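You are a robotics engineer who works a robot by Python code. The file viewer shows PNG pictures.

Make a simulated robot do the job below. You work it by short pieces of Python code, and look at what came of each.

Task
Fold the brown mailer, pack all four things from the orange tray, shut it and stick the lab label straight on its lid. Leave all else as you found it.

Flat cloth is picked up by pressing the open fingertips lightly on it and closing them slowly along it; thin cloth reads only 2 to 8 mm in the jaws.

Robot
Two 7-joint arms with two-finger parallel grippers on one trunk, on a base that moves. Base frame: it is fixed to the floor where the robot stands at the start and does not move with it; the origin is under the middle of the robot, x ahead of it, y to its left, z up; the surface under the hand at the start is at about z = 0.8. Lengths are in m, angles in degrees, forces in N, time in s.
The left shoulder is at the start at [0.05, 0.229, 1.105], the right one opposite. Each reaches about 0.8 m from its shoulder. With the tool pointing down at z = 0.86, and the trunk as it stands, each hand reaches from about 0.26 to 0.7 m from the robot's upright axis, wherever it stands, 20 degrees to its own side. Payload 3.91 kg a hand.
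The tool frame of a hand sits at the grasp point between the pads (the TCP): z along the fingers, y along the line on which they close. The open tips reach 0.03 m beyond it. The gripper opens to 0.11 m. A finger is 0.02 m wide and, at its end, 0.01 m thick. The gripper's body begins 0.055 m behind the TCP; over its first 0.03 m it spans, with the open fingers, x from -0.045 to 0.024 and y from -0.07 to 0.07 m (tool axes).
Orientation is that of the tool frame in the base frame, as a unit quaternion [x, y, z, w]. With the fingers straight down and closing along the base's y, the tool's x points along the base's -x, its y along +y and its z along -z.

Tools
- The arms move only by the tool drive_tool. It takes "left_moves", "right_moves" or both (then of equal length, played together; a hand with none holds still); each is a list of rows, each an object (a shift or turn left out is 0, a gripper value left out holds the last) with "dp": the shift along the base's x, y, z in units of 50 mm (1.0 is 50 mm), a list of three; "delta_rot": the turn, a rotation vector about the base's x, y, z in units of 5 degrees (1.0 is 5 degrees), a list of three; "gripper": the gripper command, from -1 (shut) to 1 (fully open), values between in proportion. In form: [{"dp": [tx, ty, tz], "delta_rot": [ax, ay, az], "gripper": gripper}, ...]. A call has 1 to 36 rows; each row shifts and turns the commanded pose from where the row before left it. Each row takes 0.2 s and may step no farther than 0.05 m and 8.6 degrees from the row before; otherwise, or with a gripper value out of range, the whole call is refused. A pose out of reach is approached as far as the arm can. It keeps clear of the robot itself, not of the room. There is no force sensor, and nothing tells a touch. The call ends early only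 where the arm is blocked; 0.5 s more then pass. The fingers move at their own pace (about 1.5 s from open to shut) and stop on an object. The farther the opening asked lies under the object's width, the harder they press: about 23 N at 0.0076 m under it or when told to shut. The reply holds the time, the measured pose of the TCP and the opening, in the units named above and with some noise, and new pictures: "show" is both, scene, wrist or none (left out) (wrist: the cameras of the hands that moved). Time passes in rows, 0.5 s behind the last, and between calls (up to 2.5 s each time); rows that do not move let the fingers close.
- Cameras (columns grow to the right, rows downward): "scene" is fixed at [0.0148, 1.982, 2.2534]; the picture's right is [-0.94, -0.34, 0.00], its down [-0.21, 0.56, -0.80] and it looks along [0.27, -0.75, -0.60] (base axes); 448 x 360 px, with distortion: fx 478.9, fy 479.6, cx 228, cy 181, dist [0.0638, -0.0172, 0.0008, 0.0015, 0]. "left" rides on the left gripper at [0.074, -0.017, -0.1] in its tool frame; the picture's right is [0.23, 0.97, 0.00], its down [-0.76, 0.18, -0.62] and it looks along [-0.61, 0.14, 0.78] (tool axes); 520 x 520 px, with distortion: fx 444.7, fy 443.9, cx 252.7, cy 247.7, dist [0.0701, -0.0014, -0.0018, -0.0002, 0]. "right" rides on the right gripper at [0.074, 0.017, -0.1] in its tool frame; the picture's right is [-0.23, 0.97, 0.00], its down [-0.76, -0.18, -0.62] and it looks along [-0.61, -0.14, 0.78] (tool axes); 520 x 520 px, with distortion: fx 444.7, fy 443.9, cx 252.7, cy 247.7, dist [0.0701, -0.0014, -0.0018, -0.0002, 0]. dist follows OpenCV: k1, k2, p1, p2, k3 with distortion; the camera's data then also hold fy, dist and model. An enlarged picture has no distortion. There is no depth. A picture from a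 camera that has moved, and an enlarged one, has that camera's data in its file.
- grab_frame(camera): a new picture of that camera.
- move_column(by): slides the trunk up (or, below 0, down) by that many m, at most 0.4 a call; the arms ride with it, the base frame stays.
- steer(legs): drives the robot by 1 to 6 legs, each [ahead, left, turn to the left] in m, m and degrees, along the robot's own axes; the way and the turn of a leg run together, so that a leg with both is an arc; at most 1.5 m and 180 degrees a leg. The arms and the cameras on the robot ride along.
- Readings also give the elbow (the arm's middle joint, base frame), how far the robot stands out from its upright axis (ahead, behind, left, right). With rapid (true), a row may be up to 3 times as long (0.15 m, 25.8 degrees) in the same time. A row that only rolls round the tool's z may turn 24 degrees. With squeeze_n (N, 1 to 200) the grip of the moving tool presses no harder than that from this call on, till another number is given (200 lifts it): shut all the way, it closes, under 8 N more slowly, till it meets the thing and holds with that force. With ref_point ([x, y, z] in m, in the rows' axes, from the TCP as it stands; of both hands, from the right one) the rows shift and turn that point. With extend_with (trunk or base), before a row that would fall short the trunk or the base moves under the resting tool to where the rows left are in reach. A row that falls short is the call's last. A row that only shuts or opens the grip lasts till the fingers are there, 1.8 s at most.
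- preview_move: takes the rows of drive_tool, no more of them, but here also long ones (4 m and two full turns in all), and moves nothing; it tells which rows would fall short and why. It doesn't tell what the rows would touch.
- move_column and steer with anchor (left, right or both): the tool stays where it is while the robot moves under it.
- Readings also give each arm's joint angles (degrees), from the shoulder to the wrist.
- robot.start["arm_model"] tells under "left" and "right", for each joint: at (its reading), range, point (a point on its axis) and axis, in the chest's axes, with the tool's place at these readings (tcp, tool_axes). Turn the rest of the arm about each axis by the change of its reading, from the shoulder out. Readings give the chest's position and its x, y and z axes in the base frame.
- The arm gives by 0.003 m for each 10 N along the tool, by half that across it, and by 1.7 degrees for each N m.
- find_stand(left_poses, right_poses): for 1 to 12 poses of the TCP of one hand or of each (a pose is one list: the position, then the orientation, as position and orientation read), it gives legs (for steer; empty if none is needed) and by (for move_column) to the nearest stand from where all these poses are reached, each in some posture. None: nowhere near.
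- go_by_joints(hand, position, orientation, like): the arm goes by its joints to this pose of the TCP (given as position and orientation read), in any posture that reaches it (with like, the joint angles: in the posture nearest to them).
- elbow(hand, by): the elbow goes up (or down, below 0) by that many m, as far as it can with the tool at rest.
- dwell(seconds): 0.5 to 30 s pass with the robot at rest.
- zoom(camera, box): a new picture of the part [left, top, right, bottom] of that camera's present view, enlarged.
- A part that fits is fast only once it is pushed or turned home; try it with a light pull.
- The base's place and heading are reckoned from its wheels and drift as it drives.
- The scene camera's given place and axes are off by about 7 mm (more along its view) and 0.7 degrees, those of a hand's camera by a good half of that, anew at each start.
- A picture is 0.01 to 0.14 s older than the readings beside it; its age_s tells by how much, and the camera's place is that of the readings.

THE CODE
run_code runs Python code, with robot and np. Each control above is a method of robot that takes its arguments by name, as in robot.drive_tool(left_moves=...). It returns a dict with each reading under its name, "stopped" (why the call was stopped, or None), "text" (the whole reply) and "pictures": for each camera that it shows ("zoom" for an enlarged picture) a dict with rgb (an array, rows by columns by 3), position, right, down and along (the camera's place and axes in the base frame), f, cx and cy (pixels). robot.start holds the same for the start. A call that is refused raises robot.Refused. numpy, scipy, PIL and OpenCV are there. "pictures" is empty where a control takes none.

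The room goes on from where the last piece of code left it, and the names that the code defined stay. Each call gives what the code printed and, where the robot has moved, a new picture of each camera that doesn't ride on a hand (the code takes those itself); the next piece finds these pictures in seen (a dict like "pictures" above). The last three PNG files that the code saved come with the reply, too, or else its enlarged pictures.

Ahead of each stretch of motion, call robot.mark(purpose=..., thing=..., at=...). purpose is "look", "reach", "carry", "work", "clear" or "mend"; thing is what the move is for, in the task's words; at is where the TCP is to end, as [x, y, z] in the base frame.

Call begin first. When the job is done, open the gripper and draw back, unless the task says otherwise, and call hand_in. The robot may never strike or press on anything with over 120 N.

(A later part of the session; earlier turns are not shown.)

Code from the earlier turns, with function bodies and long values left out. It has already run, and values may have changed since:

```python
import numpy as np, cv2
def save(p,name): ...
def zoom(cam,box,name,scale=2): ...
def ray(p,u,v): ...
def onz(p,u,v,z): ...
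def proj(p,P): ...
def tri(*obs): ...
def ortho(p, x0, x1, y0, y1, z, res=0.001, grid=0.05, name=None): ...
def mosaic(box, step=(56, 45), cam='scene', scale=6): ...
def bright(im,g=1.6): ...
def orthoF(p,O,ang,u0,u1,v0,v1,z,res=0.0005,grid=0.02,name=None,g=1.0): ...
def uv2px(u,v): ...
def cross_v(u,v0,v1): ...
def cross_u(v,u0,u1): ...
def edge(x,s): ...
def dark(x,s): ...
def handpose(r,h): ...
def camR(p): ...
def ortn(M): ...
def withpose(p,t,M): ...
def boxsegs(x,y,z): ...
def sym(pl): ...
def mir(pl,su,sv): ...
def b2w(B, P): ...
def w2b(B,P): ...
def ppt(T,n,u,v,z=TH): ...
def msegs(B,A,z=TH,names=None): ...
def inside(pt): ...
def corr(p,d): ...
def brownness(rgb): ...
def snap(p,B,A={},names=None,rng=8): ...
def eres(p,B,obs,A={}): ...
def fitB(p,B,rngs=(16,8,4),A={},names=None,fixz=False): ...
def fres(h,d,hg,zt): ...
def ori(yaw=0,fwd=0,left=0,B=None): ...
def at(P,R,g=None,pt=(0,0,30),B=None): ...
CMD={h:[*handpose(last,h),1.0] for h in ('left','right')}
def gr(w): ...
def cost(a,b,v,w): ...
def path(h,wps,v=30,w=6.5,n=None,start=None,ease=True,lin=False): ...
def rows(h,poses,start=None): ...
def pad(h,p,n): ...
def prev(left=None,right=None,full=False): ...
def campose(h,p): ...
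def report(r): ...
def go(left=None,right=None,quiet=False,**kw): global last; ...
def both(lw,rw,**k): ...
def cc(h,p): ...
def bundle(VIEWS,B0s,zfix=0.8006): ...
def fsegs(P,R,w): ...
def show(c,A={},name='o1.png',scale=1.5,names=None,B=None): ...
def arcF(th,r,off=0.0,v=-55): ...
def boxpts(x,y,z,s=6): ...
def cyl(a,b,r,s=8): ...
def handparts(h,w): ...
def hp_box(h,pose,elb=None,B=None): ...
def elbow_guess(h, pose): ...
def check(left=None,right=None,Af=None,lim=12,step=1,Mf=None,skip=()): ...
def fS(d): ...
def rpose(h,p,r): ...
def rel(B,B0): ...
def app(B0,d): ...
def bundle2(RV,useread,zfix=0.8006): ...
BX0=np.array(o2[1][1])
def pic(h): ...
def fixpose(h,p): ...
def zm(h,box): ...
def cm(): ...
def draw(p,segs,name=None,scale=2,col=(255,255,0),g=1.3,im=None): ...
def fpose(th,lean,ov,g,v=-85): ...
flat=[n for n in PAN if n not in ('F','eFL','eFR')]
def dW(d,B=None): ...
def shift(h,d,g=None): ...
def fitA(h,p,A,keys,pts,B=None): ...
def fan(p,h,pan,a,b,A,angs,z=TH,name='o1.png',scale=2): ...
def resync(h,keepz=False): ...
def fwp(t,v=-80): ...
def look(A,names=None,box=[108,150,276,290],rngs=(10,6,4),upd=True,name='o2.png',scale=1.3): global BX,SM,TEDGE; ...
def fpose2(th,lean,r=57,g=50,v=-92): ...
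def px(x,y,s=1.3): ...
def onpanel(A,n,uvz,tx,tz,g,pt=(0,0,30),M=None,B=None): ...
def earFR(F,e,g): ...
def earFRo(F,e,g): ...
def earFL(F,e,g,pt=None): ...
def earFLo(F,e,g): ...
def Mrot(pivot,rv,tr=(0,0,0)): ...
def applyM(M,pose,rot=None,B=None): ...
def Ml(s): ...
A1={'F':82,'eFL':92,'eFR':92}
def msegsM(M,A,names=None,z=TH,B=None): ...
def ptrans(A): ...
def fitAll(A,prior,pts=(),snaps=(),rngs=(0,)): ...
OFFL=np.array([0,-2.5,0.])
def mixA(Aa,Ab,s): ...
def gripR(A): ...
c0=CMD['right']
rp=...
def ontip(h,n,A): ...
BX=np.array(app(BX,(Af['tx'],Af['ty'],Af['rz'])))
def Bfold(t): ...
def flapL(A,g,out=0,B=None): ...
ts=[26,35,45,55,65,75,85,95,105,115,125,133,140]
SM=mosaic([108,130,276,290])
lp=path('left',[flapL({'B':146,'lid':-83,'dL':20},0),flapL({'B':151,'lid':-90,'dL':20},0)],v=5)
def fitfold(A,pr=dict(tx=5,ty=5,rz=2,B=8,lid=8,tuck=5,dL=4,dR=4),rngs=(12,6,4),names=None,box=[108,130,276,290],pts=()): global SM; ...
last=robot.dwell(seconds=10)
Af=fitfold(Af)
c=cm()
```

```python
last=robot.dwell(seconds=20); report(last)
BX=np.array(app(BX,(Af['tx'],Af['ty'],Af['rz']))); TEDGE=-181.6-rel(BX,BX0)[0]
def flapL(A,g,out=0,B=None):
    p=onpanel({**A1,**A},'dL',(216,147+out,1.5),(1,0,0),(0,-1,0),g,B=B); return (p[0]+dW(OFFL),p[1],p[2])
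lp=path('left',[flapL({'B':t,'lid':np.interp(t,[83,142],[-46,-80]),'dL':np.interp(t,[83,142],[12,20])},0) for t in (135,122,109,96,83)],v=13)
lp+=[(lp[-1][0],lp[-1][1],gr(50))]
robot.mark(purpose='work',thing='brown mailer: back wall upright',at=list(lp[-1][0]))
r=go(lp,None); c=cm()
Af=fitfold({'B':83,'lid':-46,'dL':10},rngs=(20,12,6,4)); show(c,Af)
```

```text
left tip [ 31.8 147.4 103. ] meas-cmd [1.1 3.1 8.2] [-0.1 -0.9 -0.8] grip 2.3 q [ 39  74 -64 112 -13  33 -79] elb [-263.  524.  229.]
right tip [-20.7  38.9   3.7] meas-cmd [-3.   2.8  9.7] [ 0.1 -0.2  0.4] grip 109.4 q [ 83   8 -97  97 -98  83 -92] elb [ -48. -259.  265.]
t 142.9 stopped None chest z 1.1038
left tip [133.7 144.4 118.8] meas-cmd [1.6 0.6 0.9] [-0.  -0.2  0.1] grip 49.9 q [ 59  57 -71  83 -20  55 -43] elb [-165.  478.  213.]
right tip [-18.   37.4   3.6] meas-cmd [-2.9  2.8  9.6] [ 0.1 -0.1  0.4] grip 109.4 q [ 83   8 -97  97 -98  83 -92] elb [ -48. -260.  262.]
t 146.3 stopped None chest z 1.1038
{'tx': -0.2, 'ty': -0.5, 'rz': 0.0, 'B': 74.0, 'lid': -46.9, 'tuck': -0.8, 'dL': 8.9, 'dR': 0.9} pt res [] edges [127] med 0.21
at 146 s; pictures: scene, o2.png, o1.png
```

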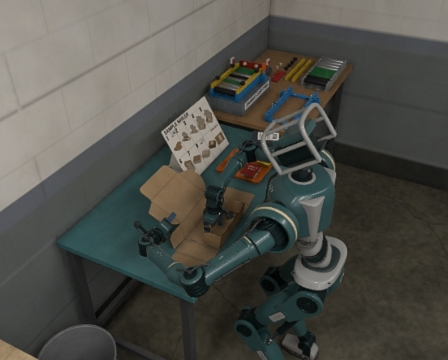

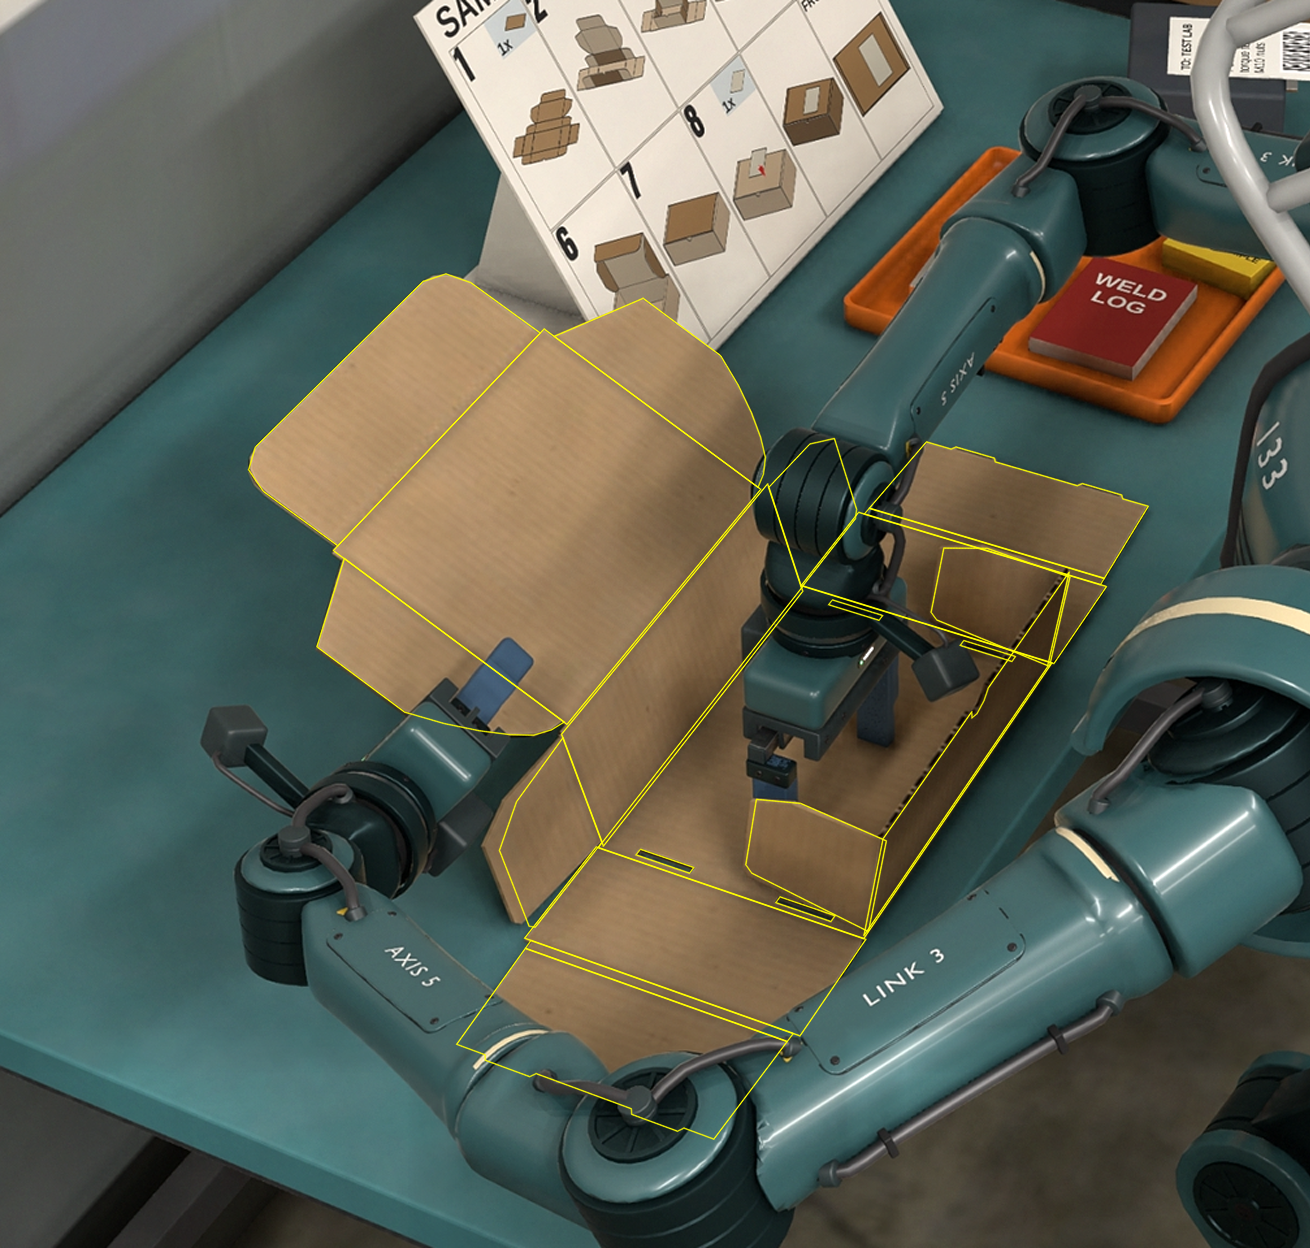

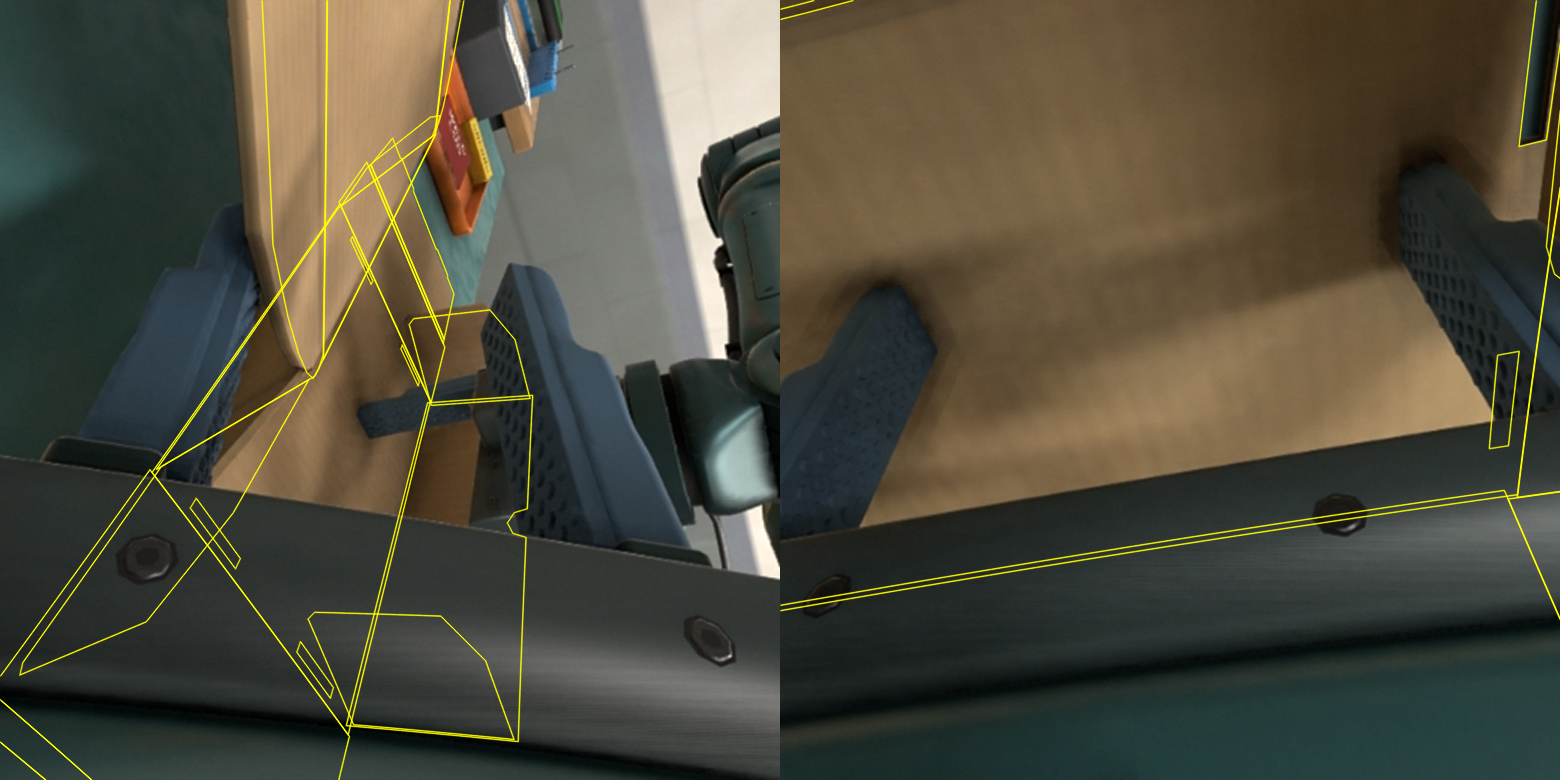

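```python
BX=np.array(app(BX,(Af['tx'],Af['ty'],Af['rz'])))
A2={**A1,'B':73,'lid':-47,'dL':8,'eBL':-9,'eBR':-9}
print(fitA('scene',SM,A2,['eBL'],[('eBL',141.9,199.8,1.5,px(485,847)),('eBL',89.3,199.8,1.5,px(513,919))]))
OFF={'left':np.array([-0.5,-2.,0.]),'right':np.array([1.0,-2.,0.8])}
def earB(h,Bt,e,g,outer=False,a=48,r=58,up=0):
    s=1 if h=='left' else -1; n='eBL' if s>0 else 'eBR'
    p=onpanel({'B':Bt,n:e},n,(82.4+a+up,s*(122.3+r),0 if outer else 1.5),(0,-s,0),(-1,0,0),g,pt=(0,-s*g/2,30) if outer else (0,0,30))
    return (p[0]+dW(OFF[h]),p[1],p[2])
def fwdshift(p,d): return (p[0]+dW(d),p[1],p[2])
c0=CMD['left']
lw=[(c0[0]+c0[1].apply([0,0,-.05]),c0[1],gr(50)),at((112,205,125),ori(yaw=135,left=-35,fwd=-8),gr(44)),fwdshift(earB('left',76,-9,34,up=52),(-8,2,0)),fwdshift(earB('left',74,-9,30),(-5,0,0))]
rw=[at((-18,32,50),ori(),1.0),at((0,-10,112),ori(yaw=-18),gr(85)),at((60,-130,122),ori(yaw=-58,fwd=-6),gr(52)),fwdshift(earB('right',76,-9,34,up=52),(-8,-2,0)),fwdshift(earB('right',74,-9,30),(-5,0,0))]
lp,rp=both(lw,rw,v=28,w=8)
check(lp,rp,A2,lim=14); prev(lp,rp)
es=[0,15,30,45,60,75,90,105,120,135,146,155]
def Bt(e): return np.interp(e,[-9,60],[75,86])
tl=path('left',[earB('left',Bt(e),e,0) for e in es],v=12,w=8.3,start=earB('left',75,-9,0)); tr=path('right',[earB('right',Bt(e),e,0) for e in es],v=12,w=8.3,start=earB('right',75,-9,0))
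def Atw(i): e=np.interp(i,[-0.5,len(tl)-1.5],[-9,155]); return {**A2,'B':Bt(e),'eBL':e,'eBR':e}
check(tl,tr,Atw,lim=30,skip=('eBL','eBR')); prev(lp[2::3]+tl,rp[2::3]+tr)
```

```text
({'eBL': np.float64(-6.3)}, array([-1.6,  0.7,  0.8,  3.6]))
19 rows; close: {'Lfing-dL': (-0.7, 18), 'Rfing-table': (6.2, 0), 'Rfing-base': (3.2, 0), 'Rfing-eFL': (12.4, 0), 'Rfing-dR': (-0.5, 17), 'Lfing-eBL': (5.7, 17), 'Lbody-dL': (-0.9, 18), 'Rfing-eBR': (8.0, 18), 'Rbody-dR': (-1.1, 18)}
19 rows: every row is in reach
21 rows; close: {'Lfing-dL': (3.8, 0), 'Lbody-dL': (-1.1, 2), 'Rfing-dR': (8.5, 0), 'Rbody-dR': (-1.2, 1), 'Lcam-lid': (24.7, 6), 'Rcam-lid': (24.2, 6), 'Rcam-dR': (23.5, 6), 'Lcam-dL': (23.0, 8), 'Lfing-eFL': (27.2, 11), 'Rfing-eFR': (28.8, 13), 'Lfing-B': (5.4, 20), 'Lfing-lid': (5.3, 20), 'Rfing-B': (3.8, 20), 'Rfing-lid': (3.8, 20), 'Lbody-lid': (10.3, 20), 'Rbody-lid': (10.0, 20)}
27 rows: every row is in reach
at 146 s; pictures: scene
```

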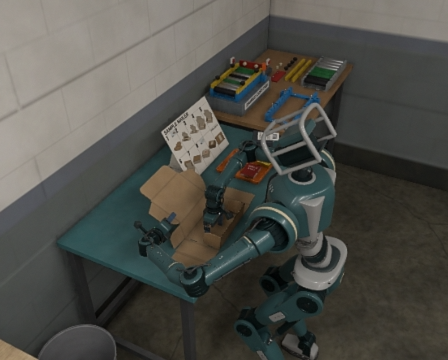

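```python
def earB(h,Bt,e,g,outer=False,a=47,r=57,up=0,ln=0):
    s=1 if h=='left' else -1; n='eBL' if s>0 else 'eBR'; l=np.radians(ln)
    p=onpanel({'B':Bt,n:e},n,(82.4+a+up*np.cos(l),s*(122.3+r+up*np.sin(l)),0 if outer else 1.5),(np.sin(l),-s*np.cos(l),0),(-np.cos(l),-s*np.sin(l),0),g,pt=(0,-s*g/2,30) if outer else (0,0,30))
    return (p[0]+dW(OFF[h]),p[1],p[2])
A2.update(eBL=-7,eBR=-7)
lw=[(c0[0]+c0[1].apply([0,0,-.05]),c0[1],gr(50)),at((116,208,118),ori(yaw=130,left=-40,fwd=-10),gr(40)),fwdshift(earB('left',76,-7,28,up=48,ln=18),(-2,2,0)),earB('left',74,-7,26,ln=18)]
rw=[at((-18,32,50),ori(),1.0),at((0,-10,112),ori(yaw=-18),gr(85)),at((55,-135,122),ori(yaw=-58,fwd=-6,left=8),gr(50)),fwdshift(earB('right',76,-7,28,up=48,ln=18),(-2,-2,0)),earB('right',74,-7,26,ln=18)]
lp,rp=both(lw,rw,v=26,w=8)
check(lp,rp,A2,lim=14)
def Ln(e): return np.interp(e,[25,125],[18,0])
def Bt(e): return np.interp(e,[-7,60],[75,86])
def twist(h): return path(h,[earB(h,Bt(e),e,0,ln=Ln(e)) for e in es],v=12,w=8.3,start=earB(h,75,-7,0,ln=18))
tl,tr=twist('left'),twist('right')
def Atw(i): e=np.interp(i,[-0.5,len(tl)-1.5],[-7,155]); return {**A2,'B':Bt(e),'eBL':e,'eBR':e}
check(tl,tr,Atw,lim=30,skip=('eBL','eBR')); prev(lp,rp); prev(lp[2::3]+tl,rp[2::3]+tr)
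```

```text
18 rows; close: {'Lfing-dL': (-1.2, 0), 'Rfing-table': (7.2, 0), 'Rfing-base': (4.3, 0), 'Rfing-eFL': (12.8, 0), 'Lfing-eBL': (8.7, 16), 'Lbody-dL': (-0.2, 16), 'Rfing-eBR': (10.8, 16), 'Rbody-dR': (-0.4, 17), 'Rfing-dR': (11.7, 17)}
21 rows; close: {'Lfing-dL': (18.3, 0), 'Lbody-dL': (-0.9, 0), 'Rfing-dR': (22.0, 0), 'Rbody-dR': (-0.0, 0), 'Lfing-eFL': (27.7, 10), 'Rfing-eFR': (29.5, 13), 'Lfing-B': (5.0, 20), 'Lfing-lid': (5.1, 20), 'Rfing-B': (3.6, 20), 'Rfing-lid': (3.5, 20), 'Lbody-lid': (9.2, 20), 'Rbody-lid': (9.0, 20)}
18 rows: every row is in reach
27 rows: every row is in reach
at 146 s; pictures: scene
```

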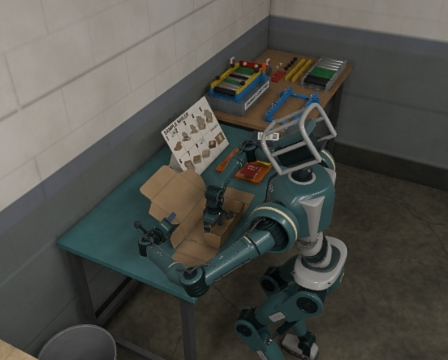

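```python
LN=27
lw=[(c0[0]+c0[1].apply([0,0,-.05]),c0[1],gr(50)),at((116,210,112),ori(yaw=125,left=-44,fwd=-10),gr(40)),fwdshift(earB('left',76,-7,28,up=46,ln=LN),(-2,2,0)),earB('left',74,-7,26,ln=LN)]
rw=[at((-18,32,50),ori(),1.0),at((0,-10,112),ori(yaw=-18),gr(85)),at((55,-140,120),ori(yaw=-58,fwd=-6,left=12),gr(50)),fwdshift(earB('right',76,-7,28,up=46,ln=LN),(-2,-2,0)),earB('right',74,-7,26,ln=LN)]
lp,rp=both(lw,rw,v=26,w=8)
check(lp,rp,A2,lim=14); r=prev(lp,rp); assert 'every row' in r['text']
robot.mark(purpose='reach',thing='brown mailer: both back ears',at=list(rp[-1][0]))
r=go(lp,rp); c=cm()
Af=fitfold(A2,pr=dict(tx=5,ty=5,rz=2,B=8,lid=8,tuck=5,dL=4,dR=4,eBL=5,eBR=5),names=flat); show(c,Af)
```

```text
18 rows; close: {'Lfing-dL': (-0.2, 0), 'Rfing-table': (7.7, 0), 'Rfing-base': (4.7, 0), 'Rfing-eFL': (13.0, 0), 'Lfing-eBL': (8.8, 16), 'Lbody-dL': (4.7, 17), 'Rfing-eBR': (10.7, 16), 'Rbody-dR': (5.9, 17)}
18 rows: every row is in reach
left tip [103.5 177.8  46.3] meas-cmd [2.1 0.9 1.5] [-0.1  0.2 -0.1] grip 26.2 q [ 80  43 -86  73 -63  86 -63] elb [-93. 421. 263.]
right tip [ 100.6 -178.5   45.1] meas-cmd [-2.5  2.3 -0.5] [ 0.2 -0.1 -0.3] grip 26.4 q [ 78  37 -83  68 -66  90 -66] elb [-105. -405.  250.]
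t 151.4 stopped None chest z 1.1023
{'tx': -2.9, 'ty': -3.8, 'rz': -1.3, 'B': 66.2, 'lid': -48.0, 'tuck': 0.0, 'dL': 10.7, 'dR': 0.0, 'eBL': -7.0, 'eBR': -16.9} pt res [] edges [20] med 0.65
at 151 s; pictures: scene, o2.png, o1.png
```

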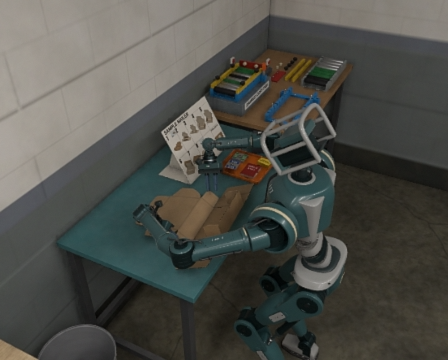

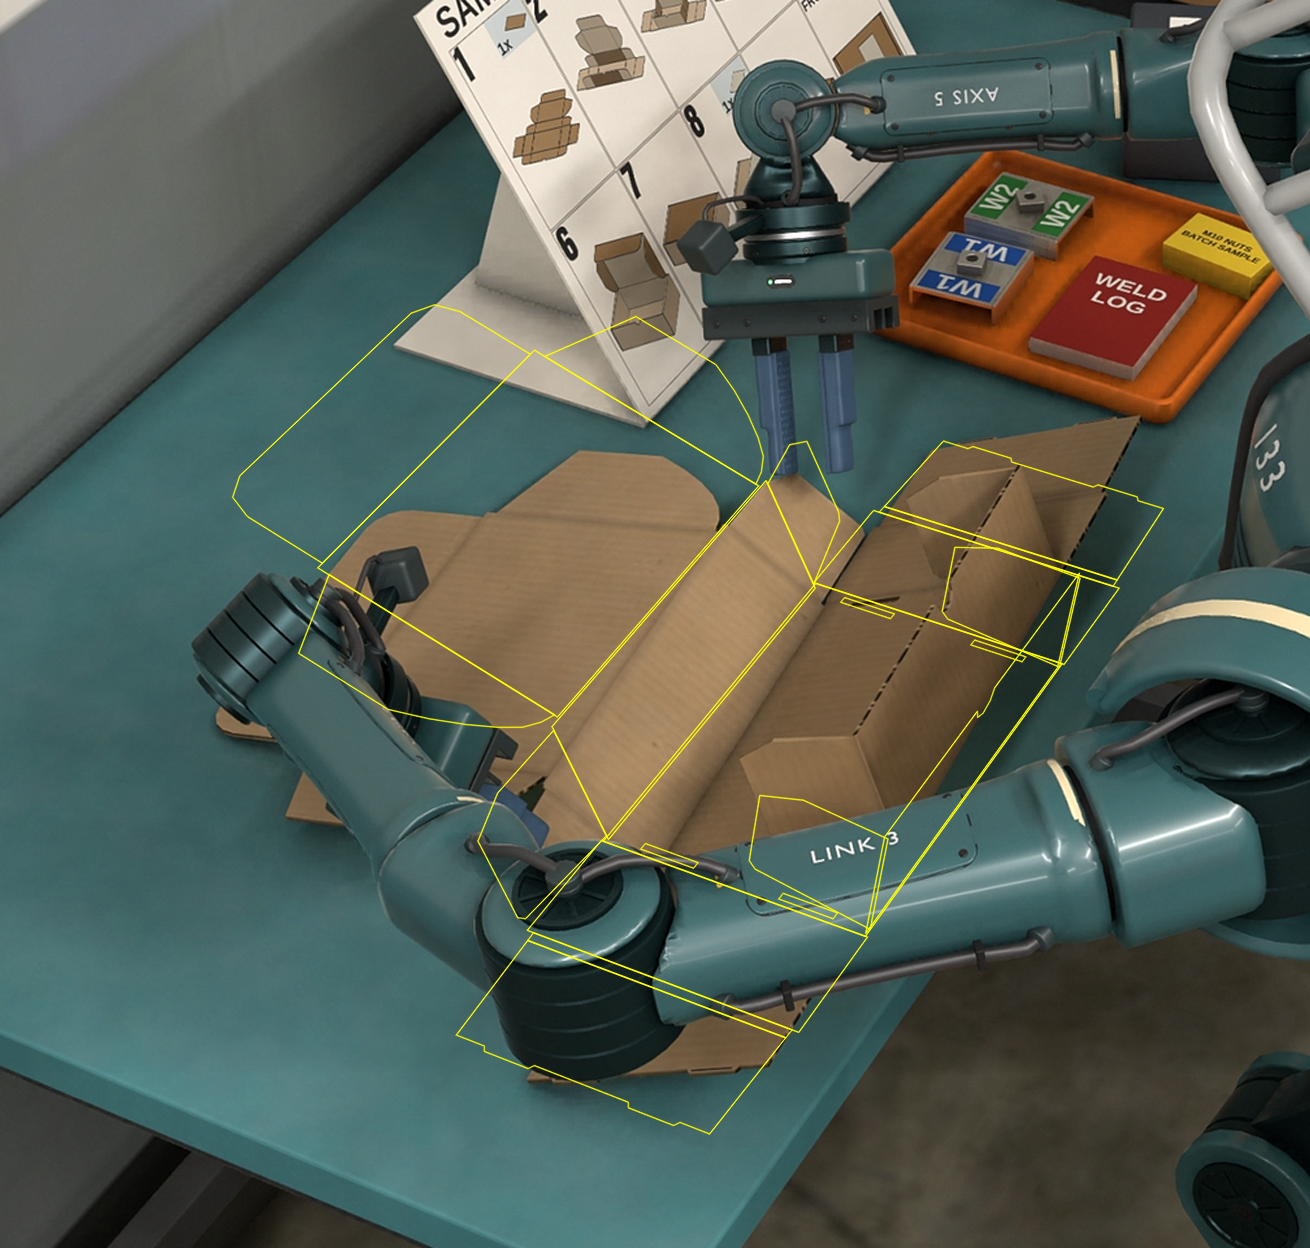

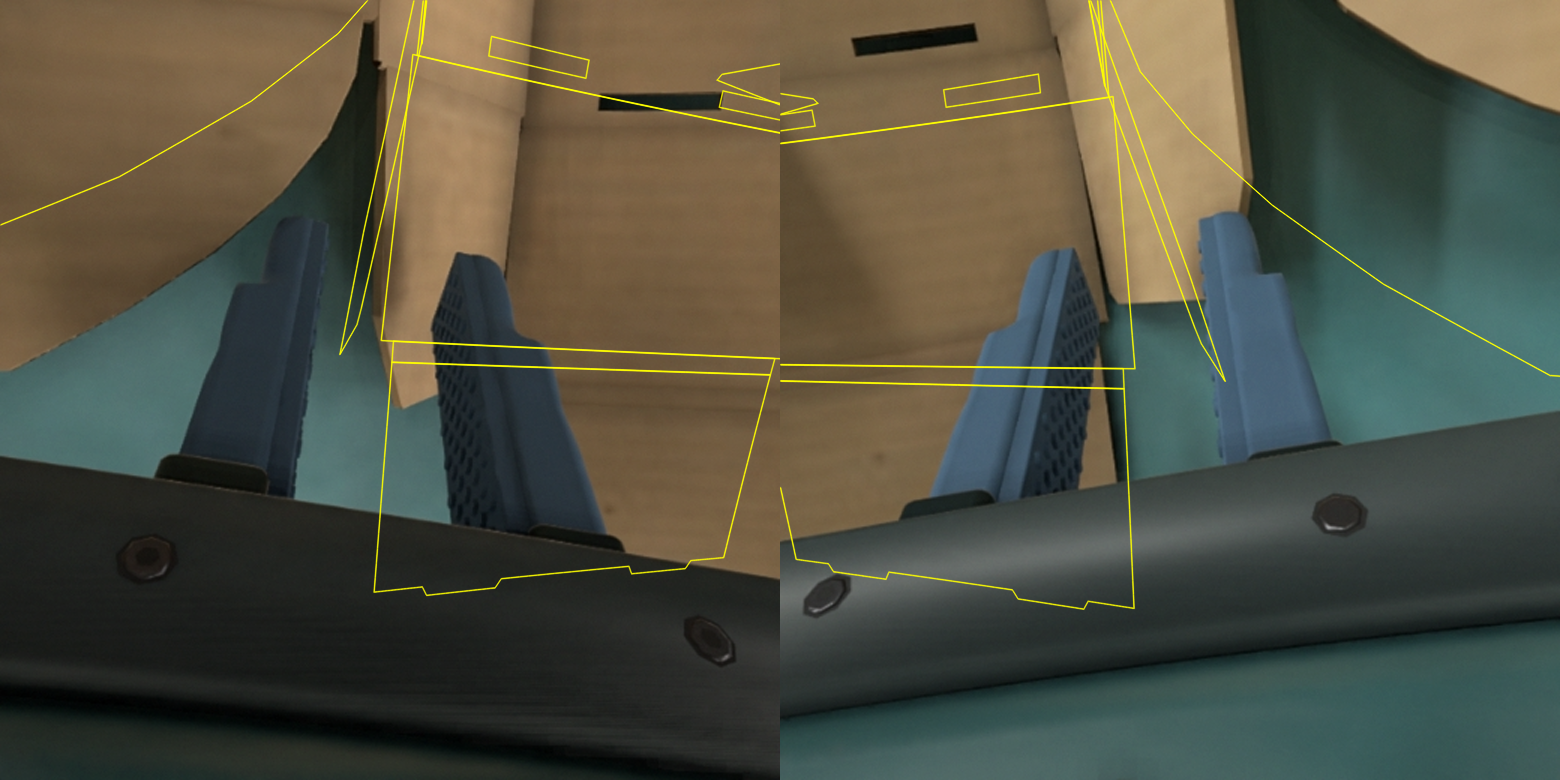

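```python
Lc,Rc=c['left'],c['right']
pts=[('scene',SM,'dR',289.8,-183.8,3,px(580,451)),('scene',SM,'dR',231.3,-183.8,3,px(660,456)),('scene',SM,'IR',-76.4,-286.5,3,px(1139,416)),
 ('scene',SM,'IL',76.4,286.5,3,px(528,1075)),('scene',SM,'IL',-76.4,286.5,3,px(768,1062)),('scene',SM,'dL',289.8,183.8,3,px(286,817)),
 ('scene',SM,'base',60.5,-119,3,px(843,604)),('scene',SM,'F',-160.3,-122.3,1.5,px(1019,466)),('scene',SM,'F',-160.3,122.3,1.5,px(857,736)),
 ('left',Lc,'base',60.5,119,3,px(599,102,1.5)),('left',Lc,'eBL',141.9,199.8,3,px(402,407,1.5)),('left',Lc,'eBL',158.3,122.3,3,px(386,67,1.5)),
 ('right',Rc,'base',60.5,-119,3,px(195,32,1.5)),('right',Rc,'base',26.8,-119,3,px(73,46,1.5)),('right',Rc,'eBR',154.8,-174.2,3,px(464,180,1.5))]
pr=dict(tx=40,ty=40,tz=40,rx=5,ry=30,rz=15,B=20,lid=20,tuck=10,dL=10,dR=5,eBL=15,eBR=15,F=5,SL=3,SR=3)
Ag={**A2,'ry':25,'tz':35,'ty':15}
Af=fitAll(Ag,pr,pts)
Af=fitAll(Af,pr,pts,[('scene',SM,flat),('left',Lc,flat),('right',Rc,flat)],rngs=(6,4))
draw(cc('scene',SM),msegs(BX,Af),'o2.png',scale=1.3,g=1.6); show(c,Af)
check([tuple(CMD['left'])],[tuple(CMD['right'])],Af,lim=15)
```

```text
{'tx': -20.5, 'ty': 3.0, 'tz': 36.2, 'rx': -1.2, 'ry': 24.8, 'rz': 3.9, 'B': 59.5, 'lid': -47.2, 'tuck': 0.0, 'dL': 9.5, 'dR': -0.1, 'eBL': -2.8, 'eBR': 0.4, 'F': 83.6, 'SL': 0.7, 'SR': -0.8} pt res [-1.8  0.4 -0.1 -0.   1.7 -0.6 -2.6  0.6 -1.1  0.8 -2.   0.3  4.7 -1.4  0.5 -1.3 -0.4  0.3  1.5  0.4 -0.3  2.1  0.9  0.7  1.4  1.   0.3  2.1  0.1
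  0.5] edges [] med 0.35
{'tx': -20.9, 'ty': 3.5, 'tz': 36.3, 'rx': -0.9, 'ry': 25.4, 'rz': 3.7, 'B': 59.9, 'lid': -46.1, 'tuck': 0.6, 'dL': 8.2, 'dR': 0.6, 'eBL': -3.4, 'eBR': -3.3, 'F': 82.9, 'SL': -0.3, 'SR': -0.4} pt res [-0.8 -0.9  1.1 -0.3  2.4 -0.5 -1.9  3.3 -1.6  2.3 -2.1 -0.4  5.8  0.1  1.2 -1.2 -1.2 -0.9  1.6  1.5 -2.7  1.9  0.5  0.7  0.4  1.1 -0.5  1.7  5.6
  0.9] edges [127, 26, 35] med 0.27
1 rows; close: {'Lfing-eBL': (7.5, 0), 'Lfing-dL': (4.8, 0), 'Rfing-eBR': (2.2, 0)}
at 151 s; pictures: o2.png, o1.png
```

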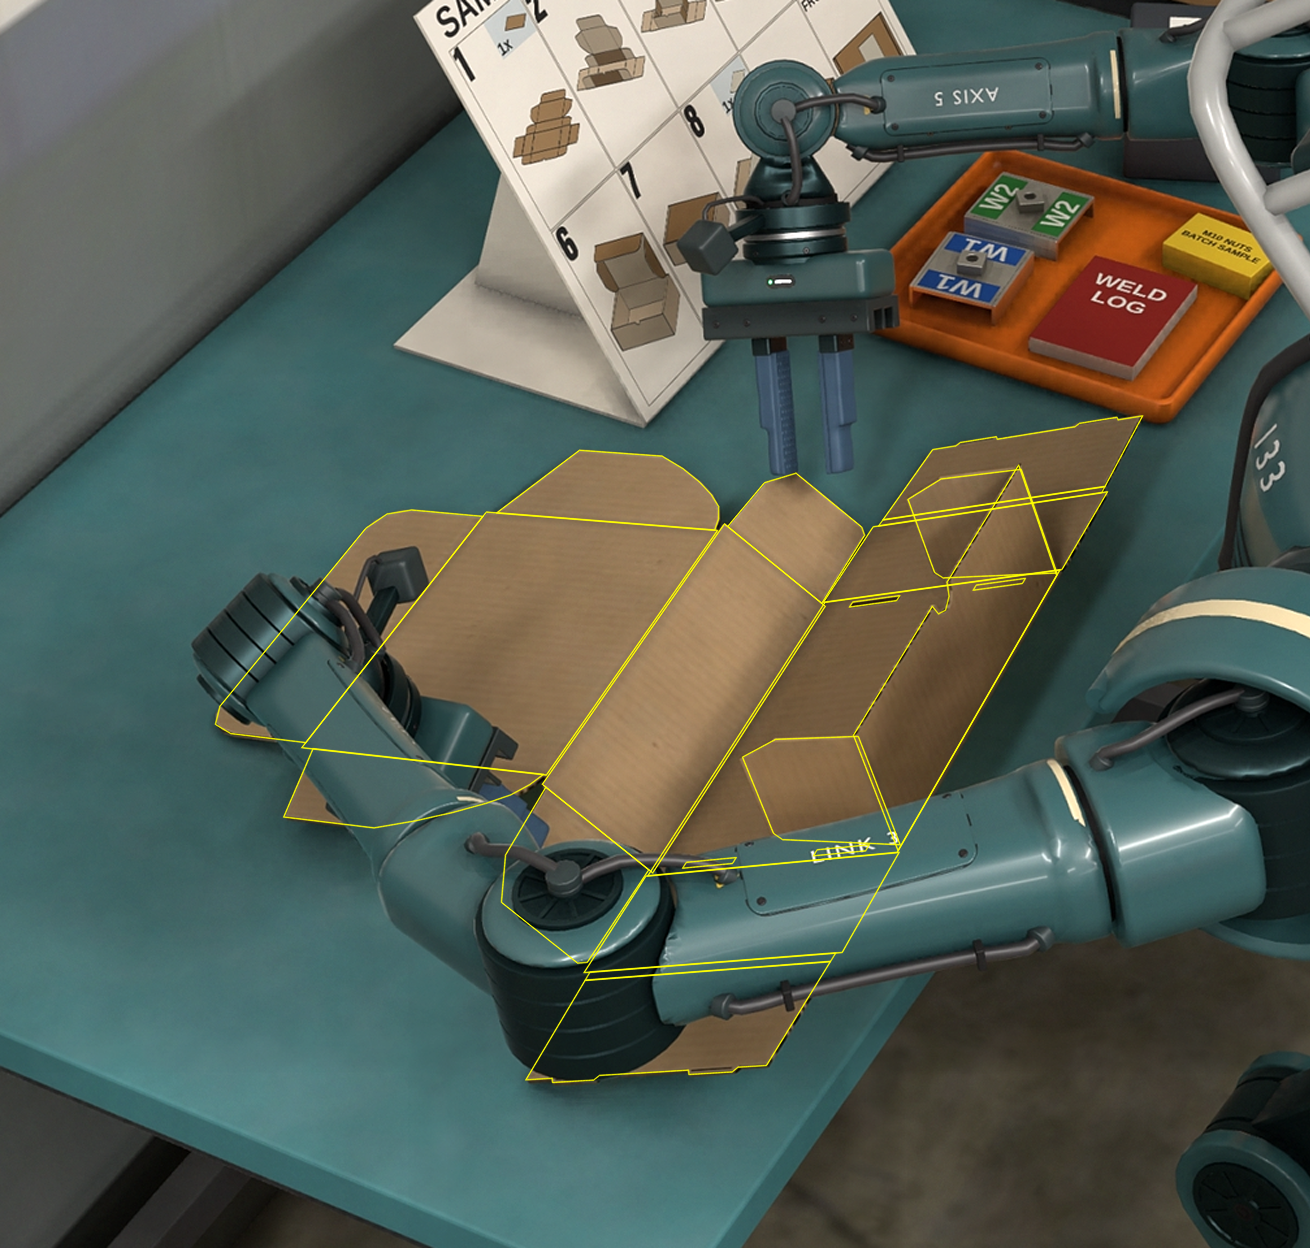

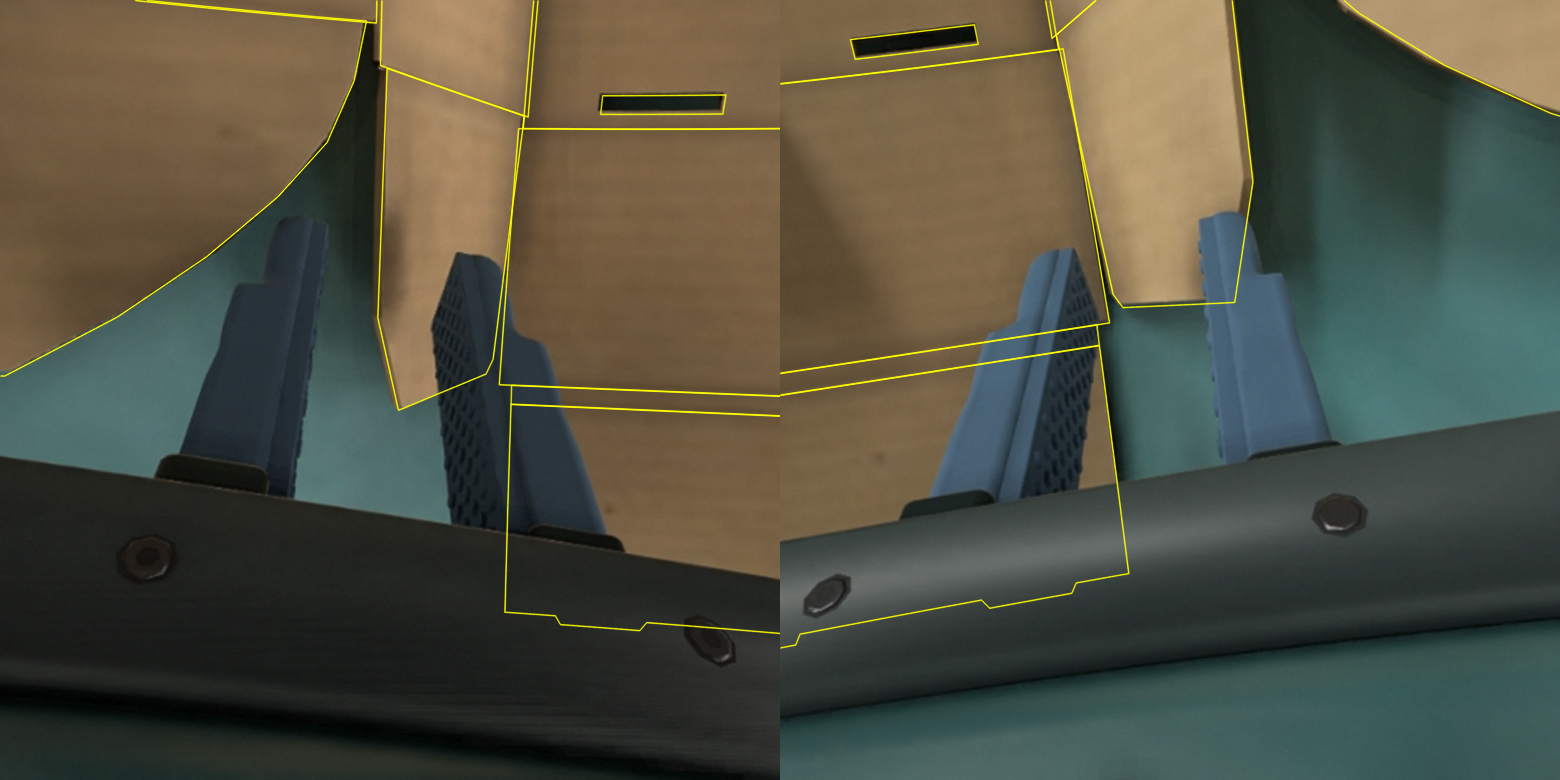

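```python
# frame of the blank once it is set down again about its back hinge
T0=ptrans(Af)['base']; h1,h2=(T0@np.array([82.4,125,1.5,1]))[:3],(T0@np.array([82.4,-125,1.5,1]))[:3]; print(h1,h2)
yaw=np.degrees(np.arctan2(-(h1-h2)[0],(h1-h2)[1])); ctr=(h1+h2)/2-82.4*np.array([np.cos(np.radians(yaw)),np.sin(np.radians(yaw)),0])
BX=np.array(app(BX,(ctr[0],ctr[1],yaw))); TEDGE=-181.6-rel(BX,BX0)[0]; print(rel(BX,BX0),TEDGE)
def tipA(t,Bt):
    M=Mrot((82.4,0,1.5),(0,t,0)); return {**A2,'F':82,'eBL':-4,'eBR':-4,'lid':-46,'ry':t,'tx':M[0,3],'tz':M[2,3],'B':Bt}
def earT(h,ab,g,up=0,a=50):
    s=1 if h=='left' else -1
    P=ppt(ptrans({'B':ab,'eBL':-4,'eBR':-4}),'eBL' if s>0 else 'eBR',82.4+a,s*(122.3+57),1.5)
    R=earB(h,max(ab,np.interp(ab,[35,74],[60,74])),-4,g,ln=LN)[1]
    p=at(P+OFF[h],R,gr(g)); return (p[0]+R.apply([0,0,-up/1000]),R,p[2])
print([w2b(BX,earT(h,35,40,up=u)[0]+earT(h,35,40)[1].apply([0,0,.03])).round() for h in ('left','right') for u in (0,40)])
rp=path('right',[shift('right',(0,0,12)),earT('right',35,40,up=42)],v=12)
lp=path('left',[earT('left',35,40,up=42)],n=len(rp))
check(lp,rp,tipA(25.4,60),lim=12); prev(lp,rp)
robot.mark(purpose='mend',thing='brown mailer: tipped back, get behind the back ears',at=list(rp[-1][0]))
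r=go(lp,rp); c=cm()
Af=fitfold(tipA(25.4,60),pr=dict(tx=8,ty=5,tz=8,ry=6,rz=2,B=8,lid=8,tuck=5,dL=4,dR=4,eBL=5,eBR=5),names=flat,rngs=(14,8,4)); show(c,Af)
```

```text
[ 45.773  133.1613   2.097 ] [  62.3549 -116.2877    2.5694]
(np.float64(-89.97283628514977), np.float64(2.8161246739537362), np.float64(5.416359260530035)) -91.62716371485023
[array([125., 177.,  27.]), array([144., 195.,  57.]), array([ 127., -181.,   28.]), array([ 146., -199.,   58.])]
5 rows; close: {'Lfing-eBL': (8.8, 0), 'Lfing-dL': (7.0, 0), 'Rfing-eBR': (10.0, 0)}
5 rows: every row is in reach
left tip [146.2 199.   60.5] meas-cmd [1.1 2.8 1.9] [-0.1 -0.2 -0. ] grip 40.6 q [ 80  40 -87  60 -57  98 -60] elb [-25. 410. 261.]
right tip [ 146.6 -197.7   58.8] meas-cmd [ 0.1  2.4 -0.6] [-0.2  0.2 -0.4] grip 39.6 q [ 82  16 -86  27 -64 110 -77] elb [ -49. -303.  258.]
t 153.4 stopped None chest z 1.1023
{'tx': 6.1, 'ty': 2.2, 'tz': 37.6, 'ry': 25.4, 'rz': 0.1, 'B': 60.8, 'lid': -46.9, 'tuck': 0.3, 'dL': 7.5, 'dR': 0.7, 'eBL': -5.0, 'eBR': -2.5} pt res [] edges [133] med 0.13
at 153 s; pictures: scene, o2.png, o1.png
```

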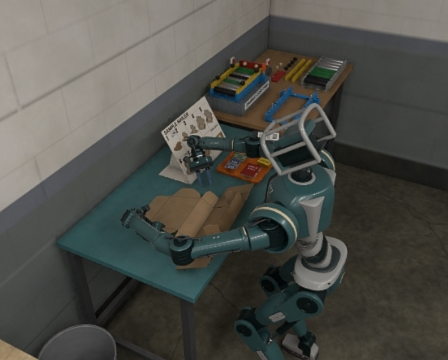

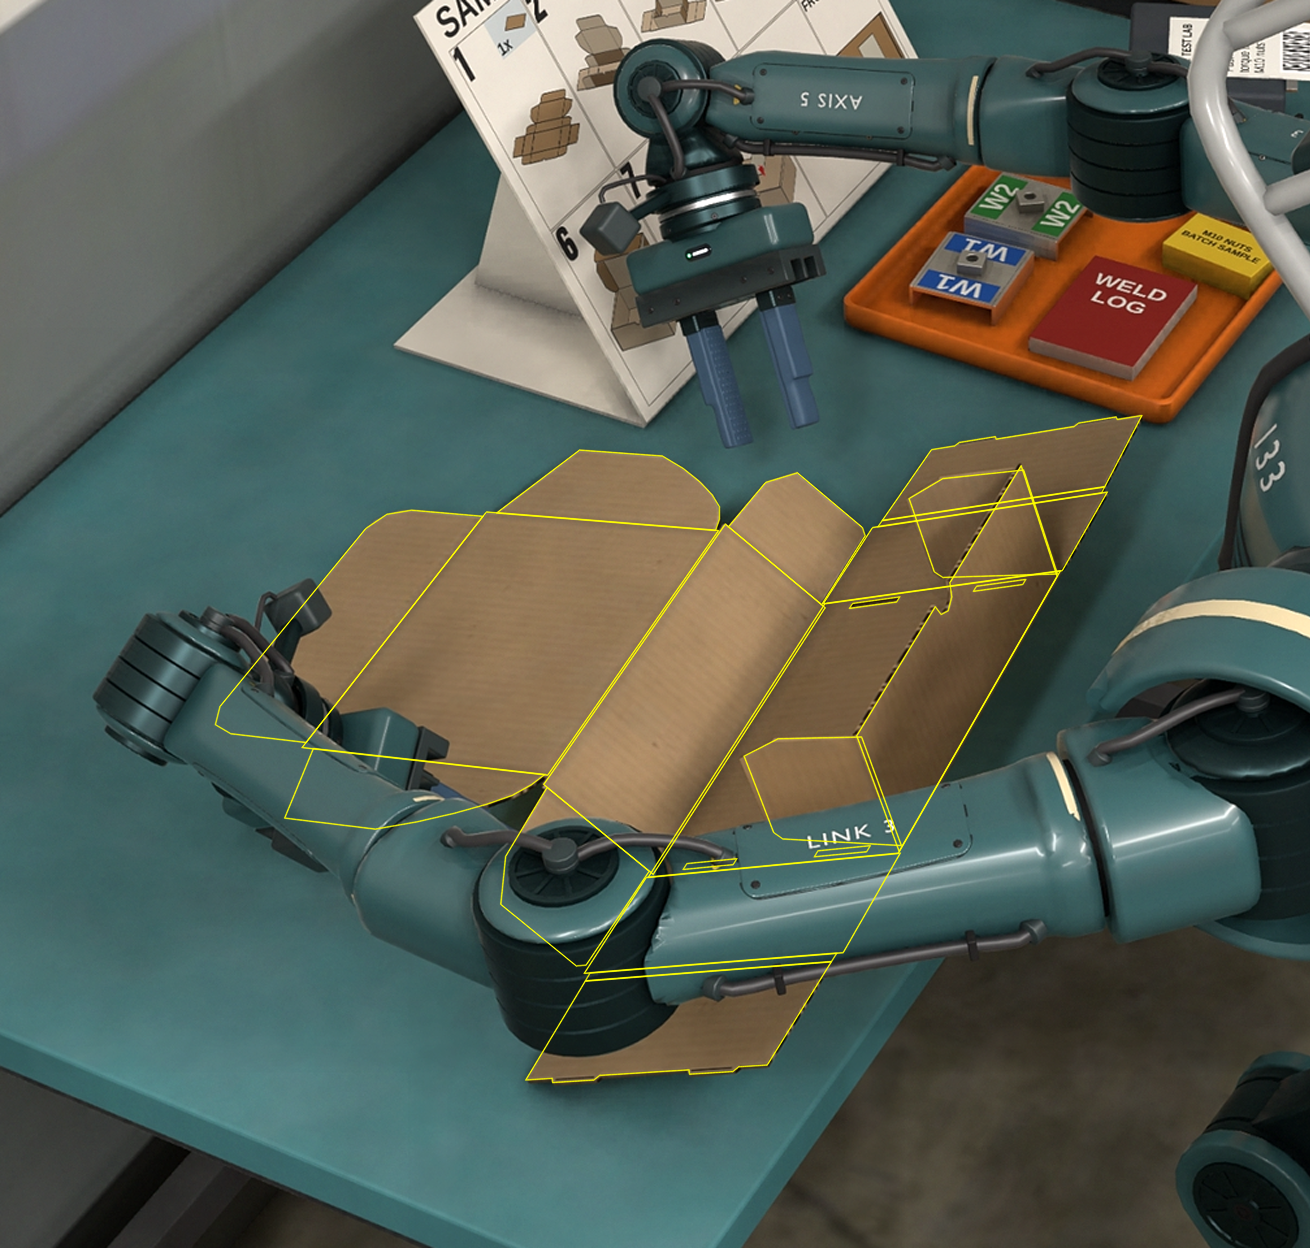

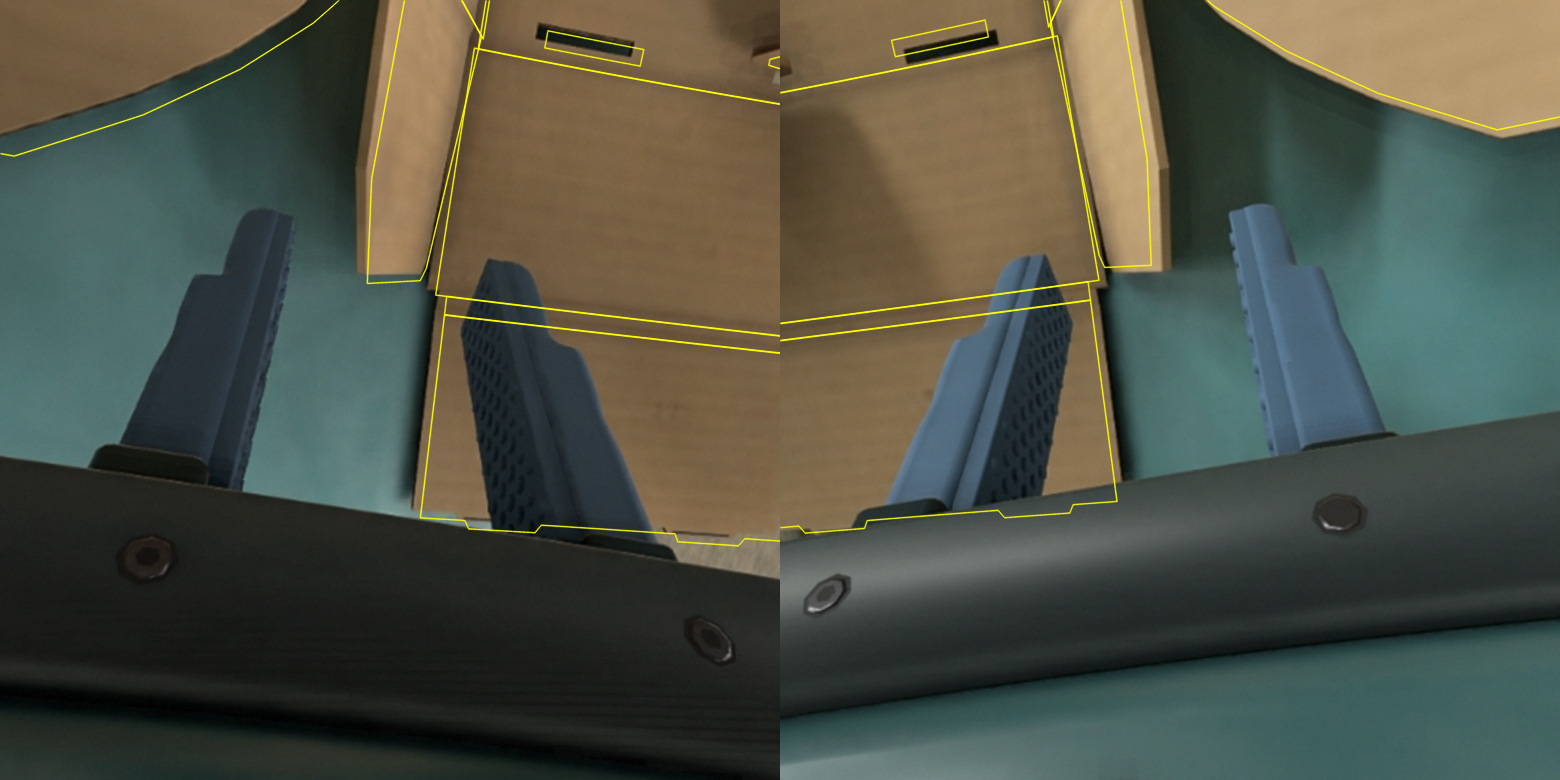

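```python
def earT(h,ab,g,up=0,a=48):
    s=1 if h=='left' else -1
    P=ppt(ptrans({'B':ab,'eBL':-4,'eBR':-4}),'eBL' if s>0 else 'eBR',82.4+a,s*(122.3+57),1.5)
    R=earB(h,60,-4,g,ln=LN)[1]
    p=at(P+OFF[h],R,gr(g)); return (p[0]+R.apply([0,0,-up/1000]),R,p[2])
def wps(h): return [earT(h,34,40,up=14),earT(h,35,38),earT(h,44,32),earT(h,54,26),earT(h,63,22)]
lp,rp=both(wps('left'),wps('right'),v=[12,8,7,7,7])
check(lp,rp,lambda i:tipA(np.interp(i,[5,len(lp)-1],[25.4,0]),61),lim=10); r=prev(lp,rp); assert 'every row' in r['text']
robot.mark(purpose='mend',thing='brown mailer: set it back on its base by the back ears',at=list(rp[-1][0]))
r=go(lp,rp); c=cm()
Af=fitfold(tipA(0,61),pr=dict(tx=8,ty=5,rz=2,B=8,lid=8,tuck=5,dL=4,dR=4,eBL=5,eBR=5),names=flat,rngs=(14,8,4)); show(c,Af)
```

```text
9 rows; close: {'Lfing-eBL': (-0.5, 5), 'Lfing-table': (7.2, 4), 'Rfing-table': (8.0, 4), 'Rfing-eBR': (0.3, 5), 'Lbody-dL': (5.6, 7), 'Rbody-dR': (9.4, 8)}
9 rows: every row is in reach
left tip [107.3 180.7  44.5] meas-cmd [0.1 3.5 2.1] [ 0.  -0.1 -0.1] grip 21.9 q [ 77  45 -86  73 -57  92 -55] elb [-42. 433. 251.]
right tip [ 108.5 -182.6   41.9] meas-cmd [-0.2 -1.5 -1.3] [-0.1  0.1 -0.2] grip 21.9 q [ 78  27 -86  52 -61 102 -66] elb [ -77. -357.  246.]
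t 155.8 stopped None chest z 1.1035
{'tx': -2.4, 'ty': 0.5, 'rz': 0.1, 'B': 62.3, 'lid': -46.5, 'tuck': -0.6, 'dL': 8.1, 'dR': 0.9, 'eBL': -9.7, 'eBR': -5.2} pt res [] edges [170] med 0.19
at 156 s; pictures: scene, o2.png, o1.png
```

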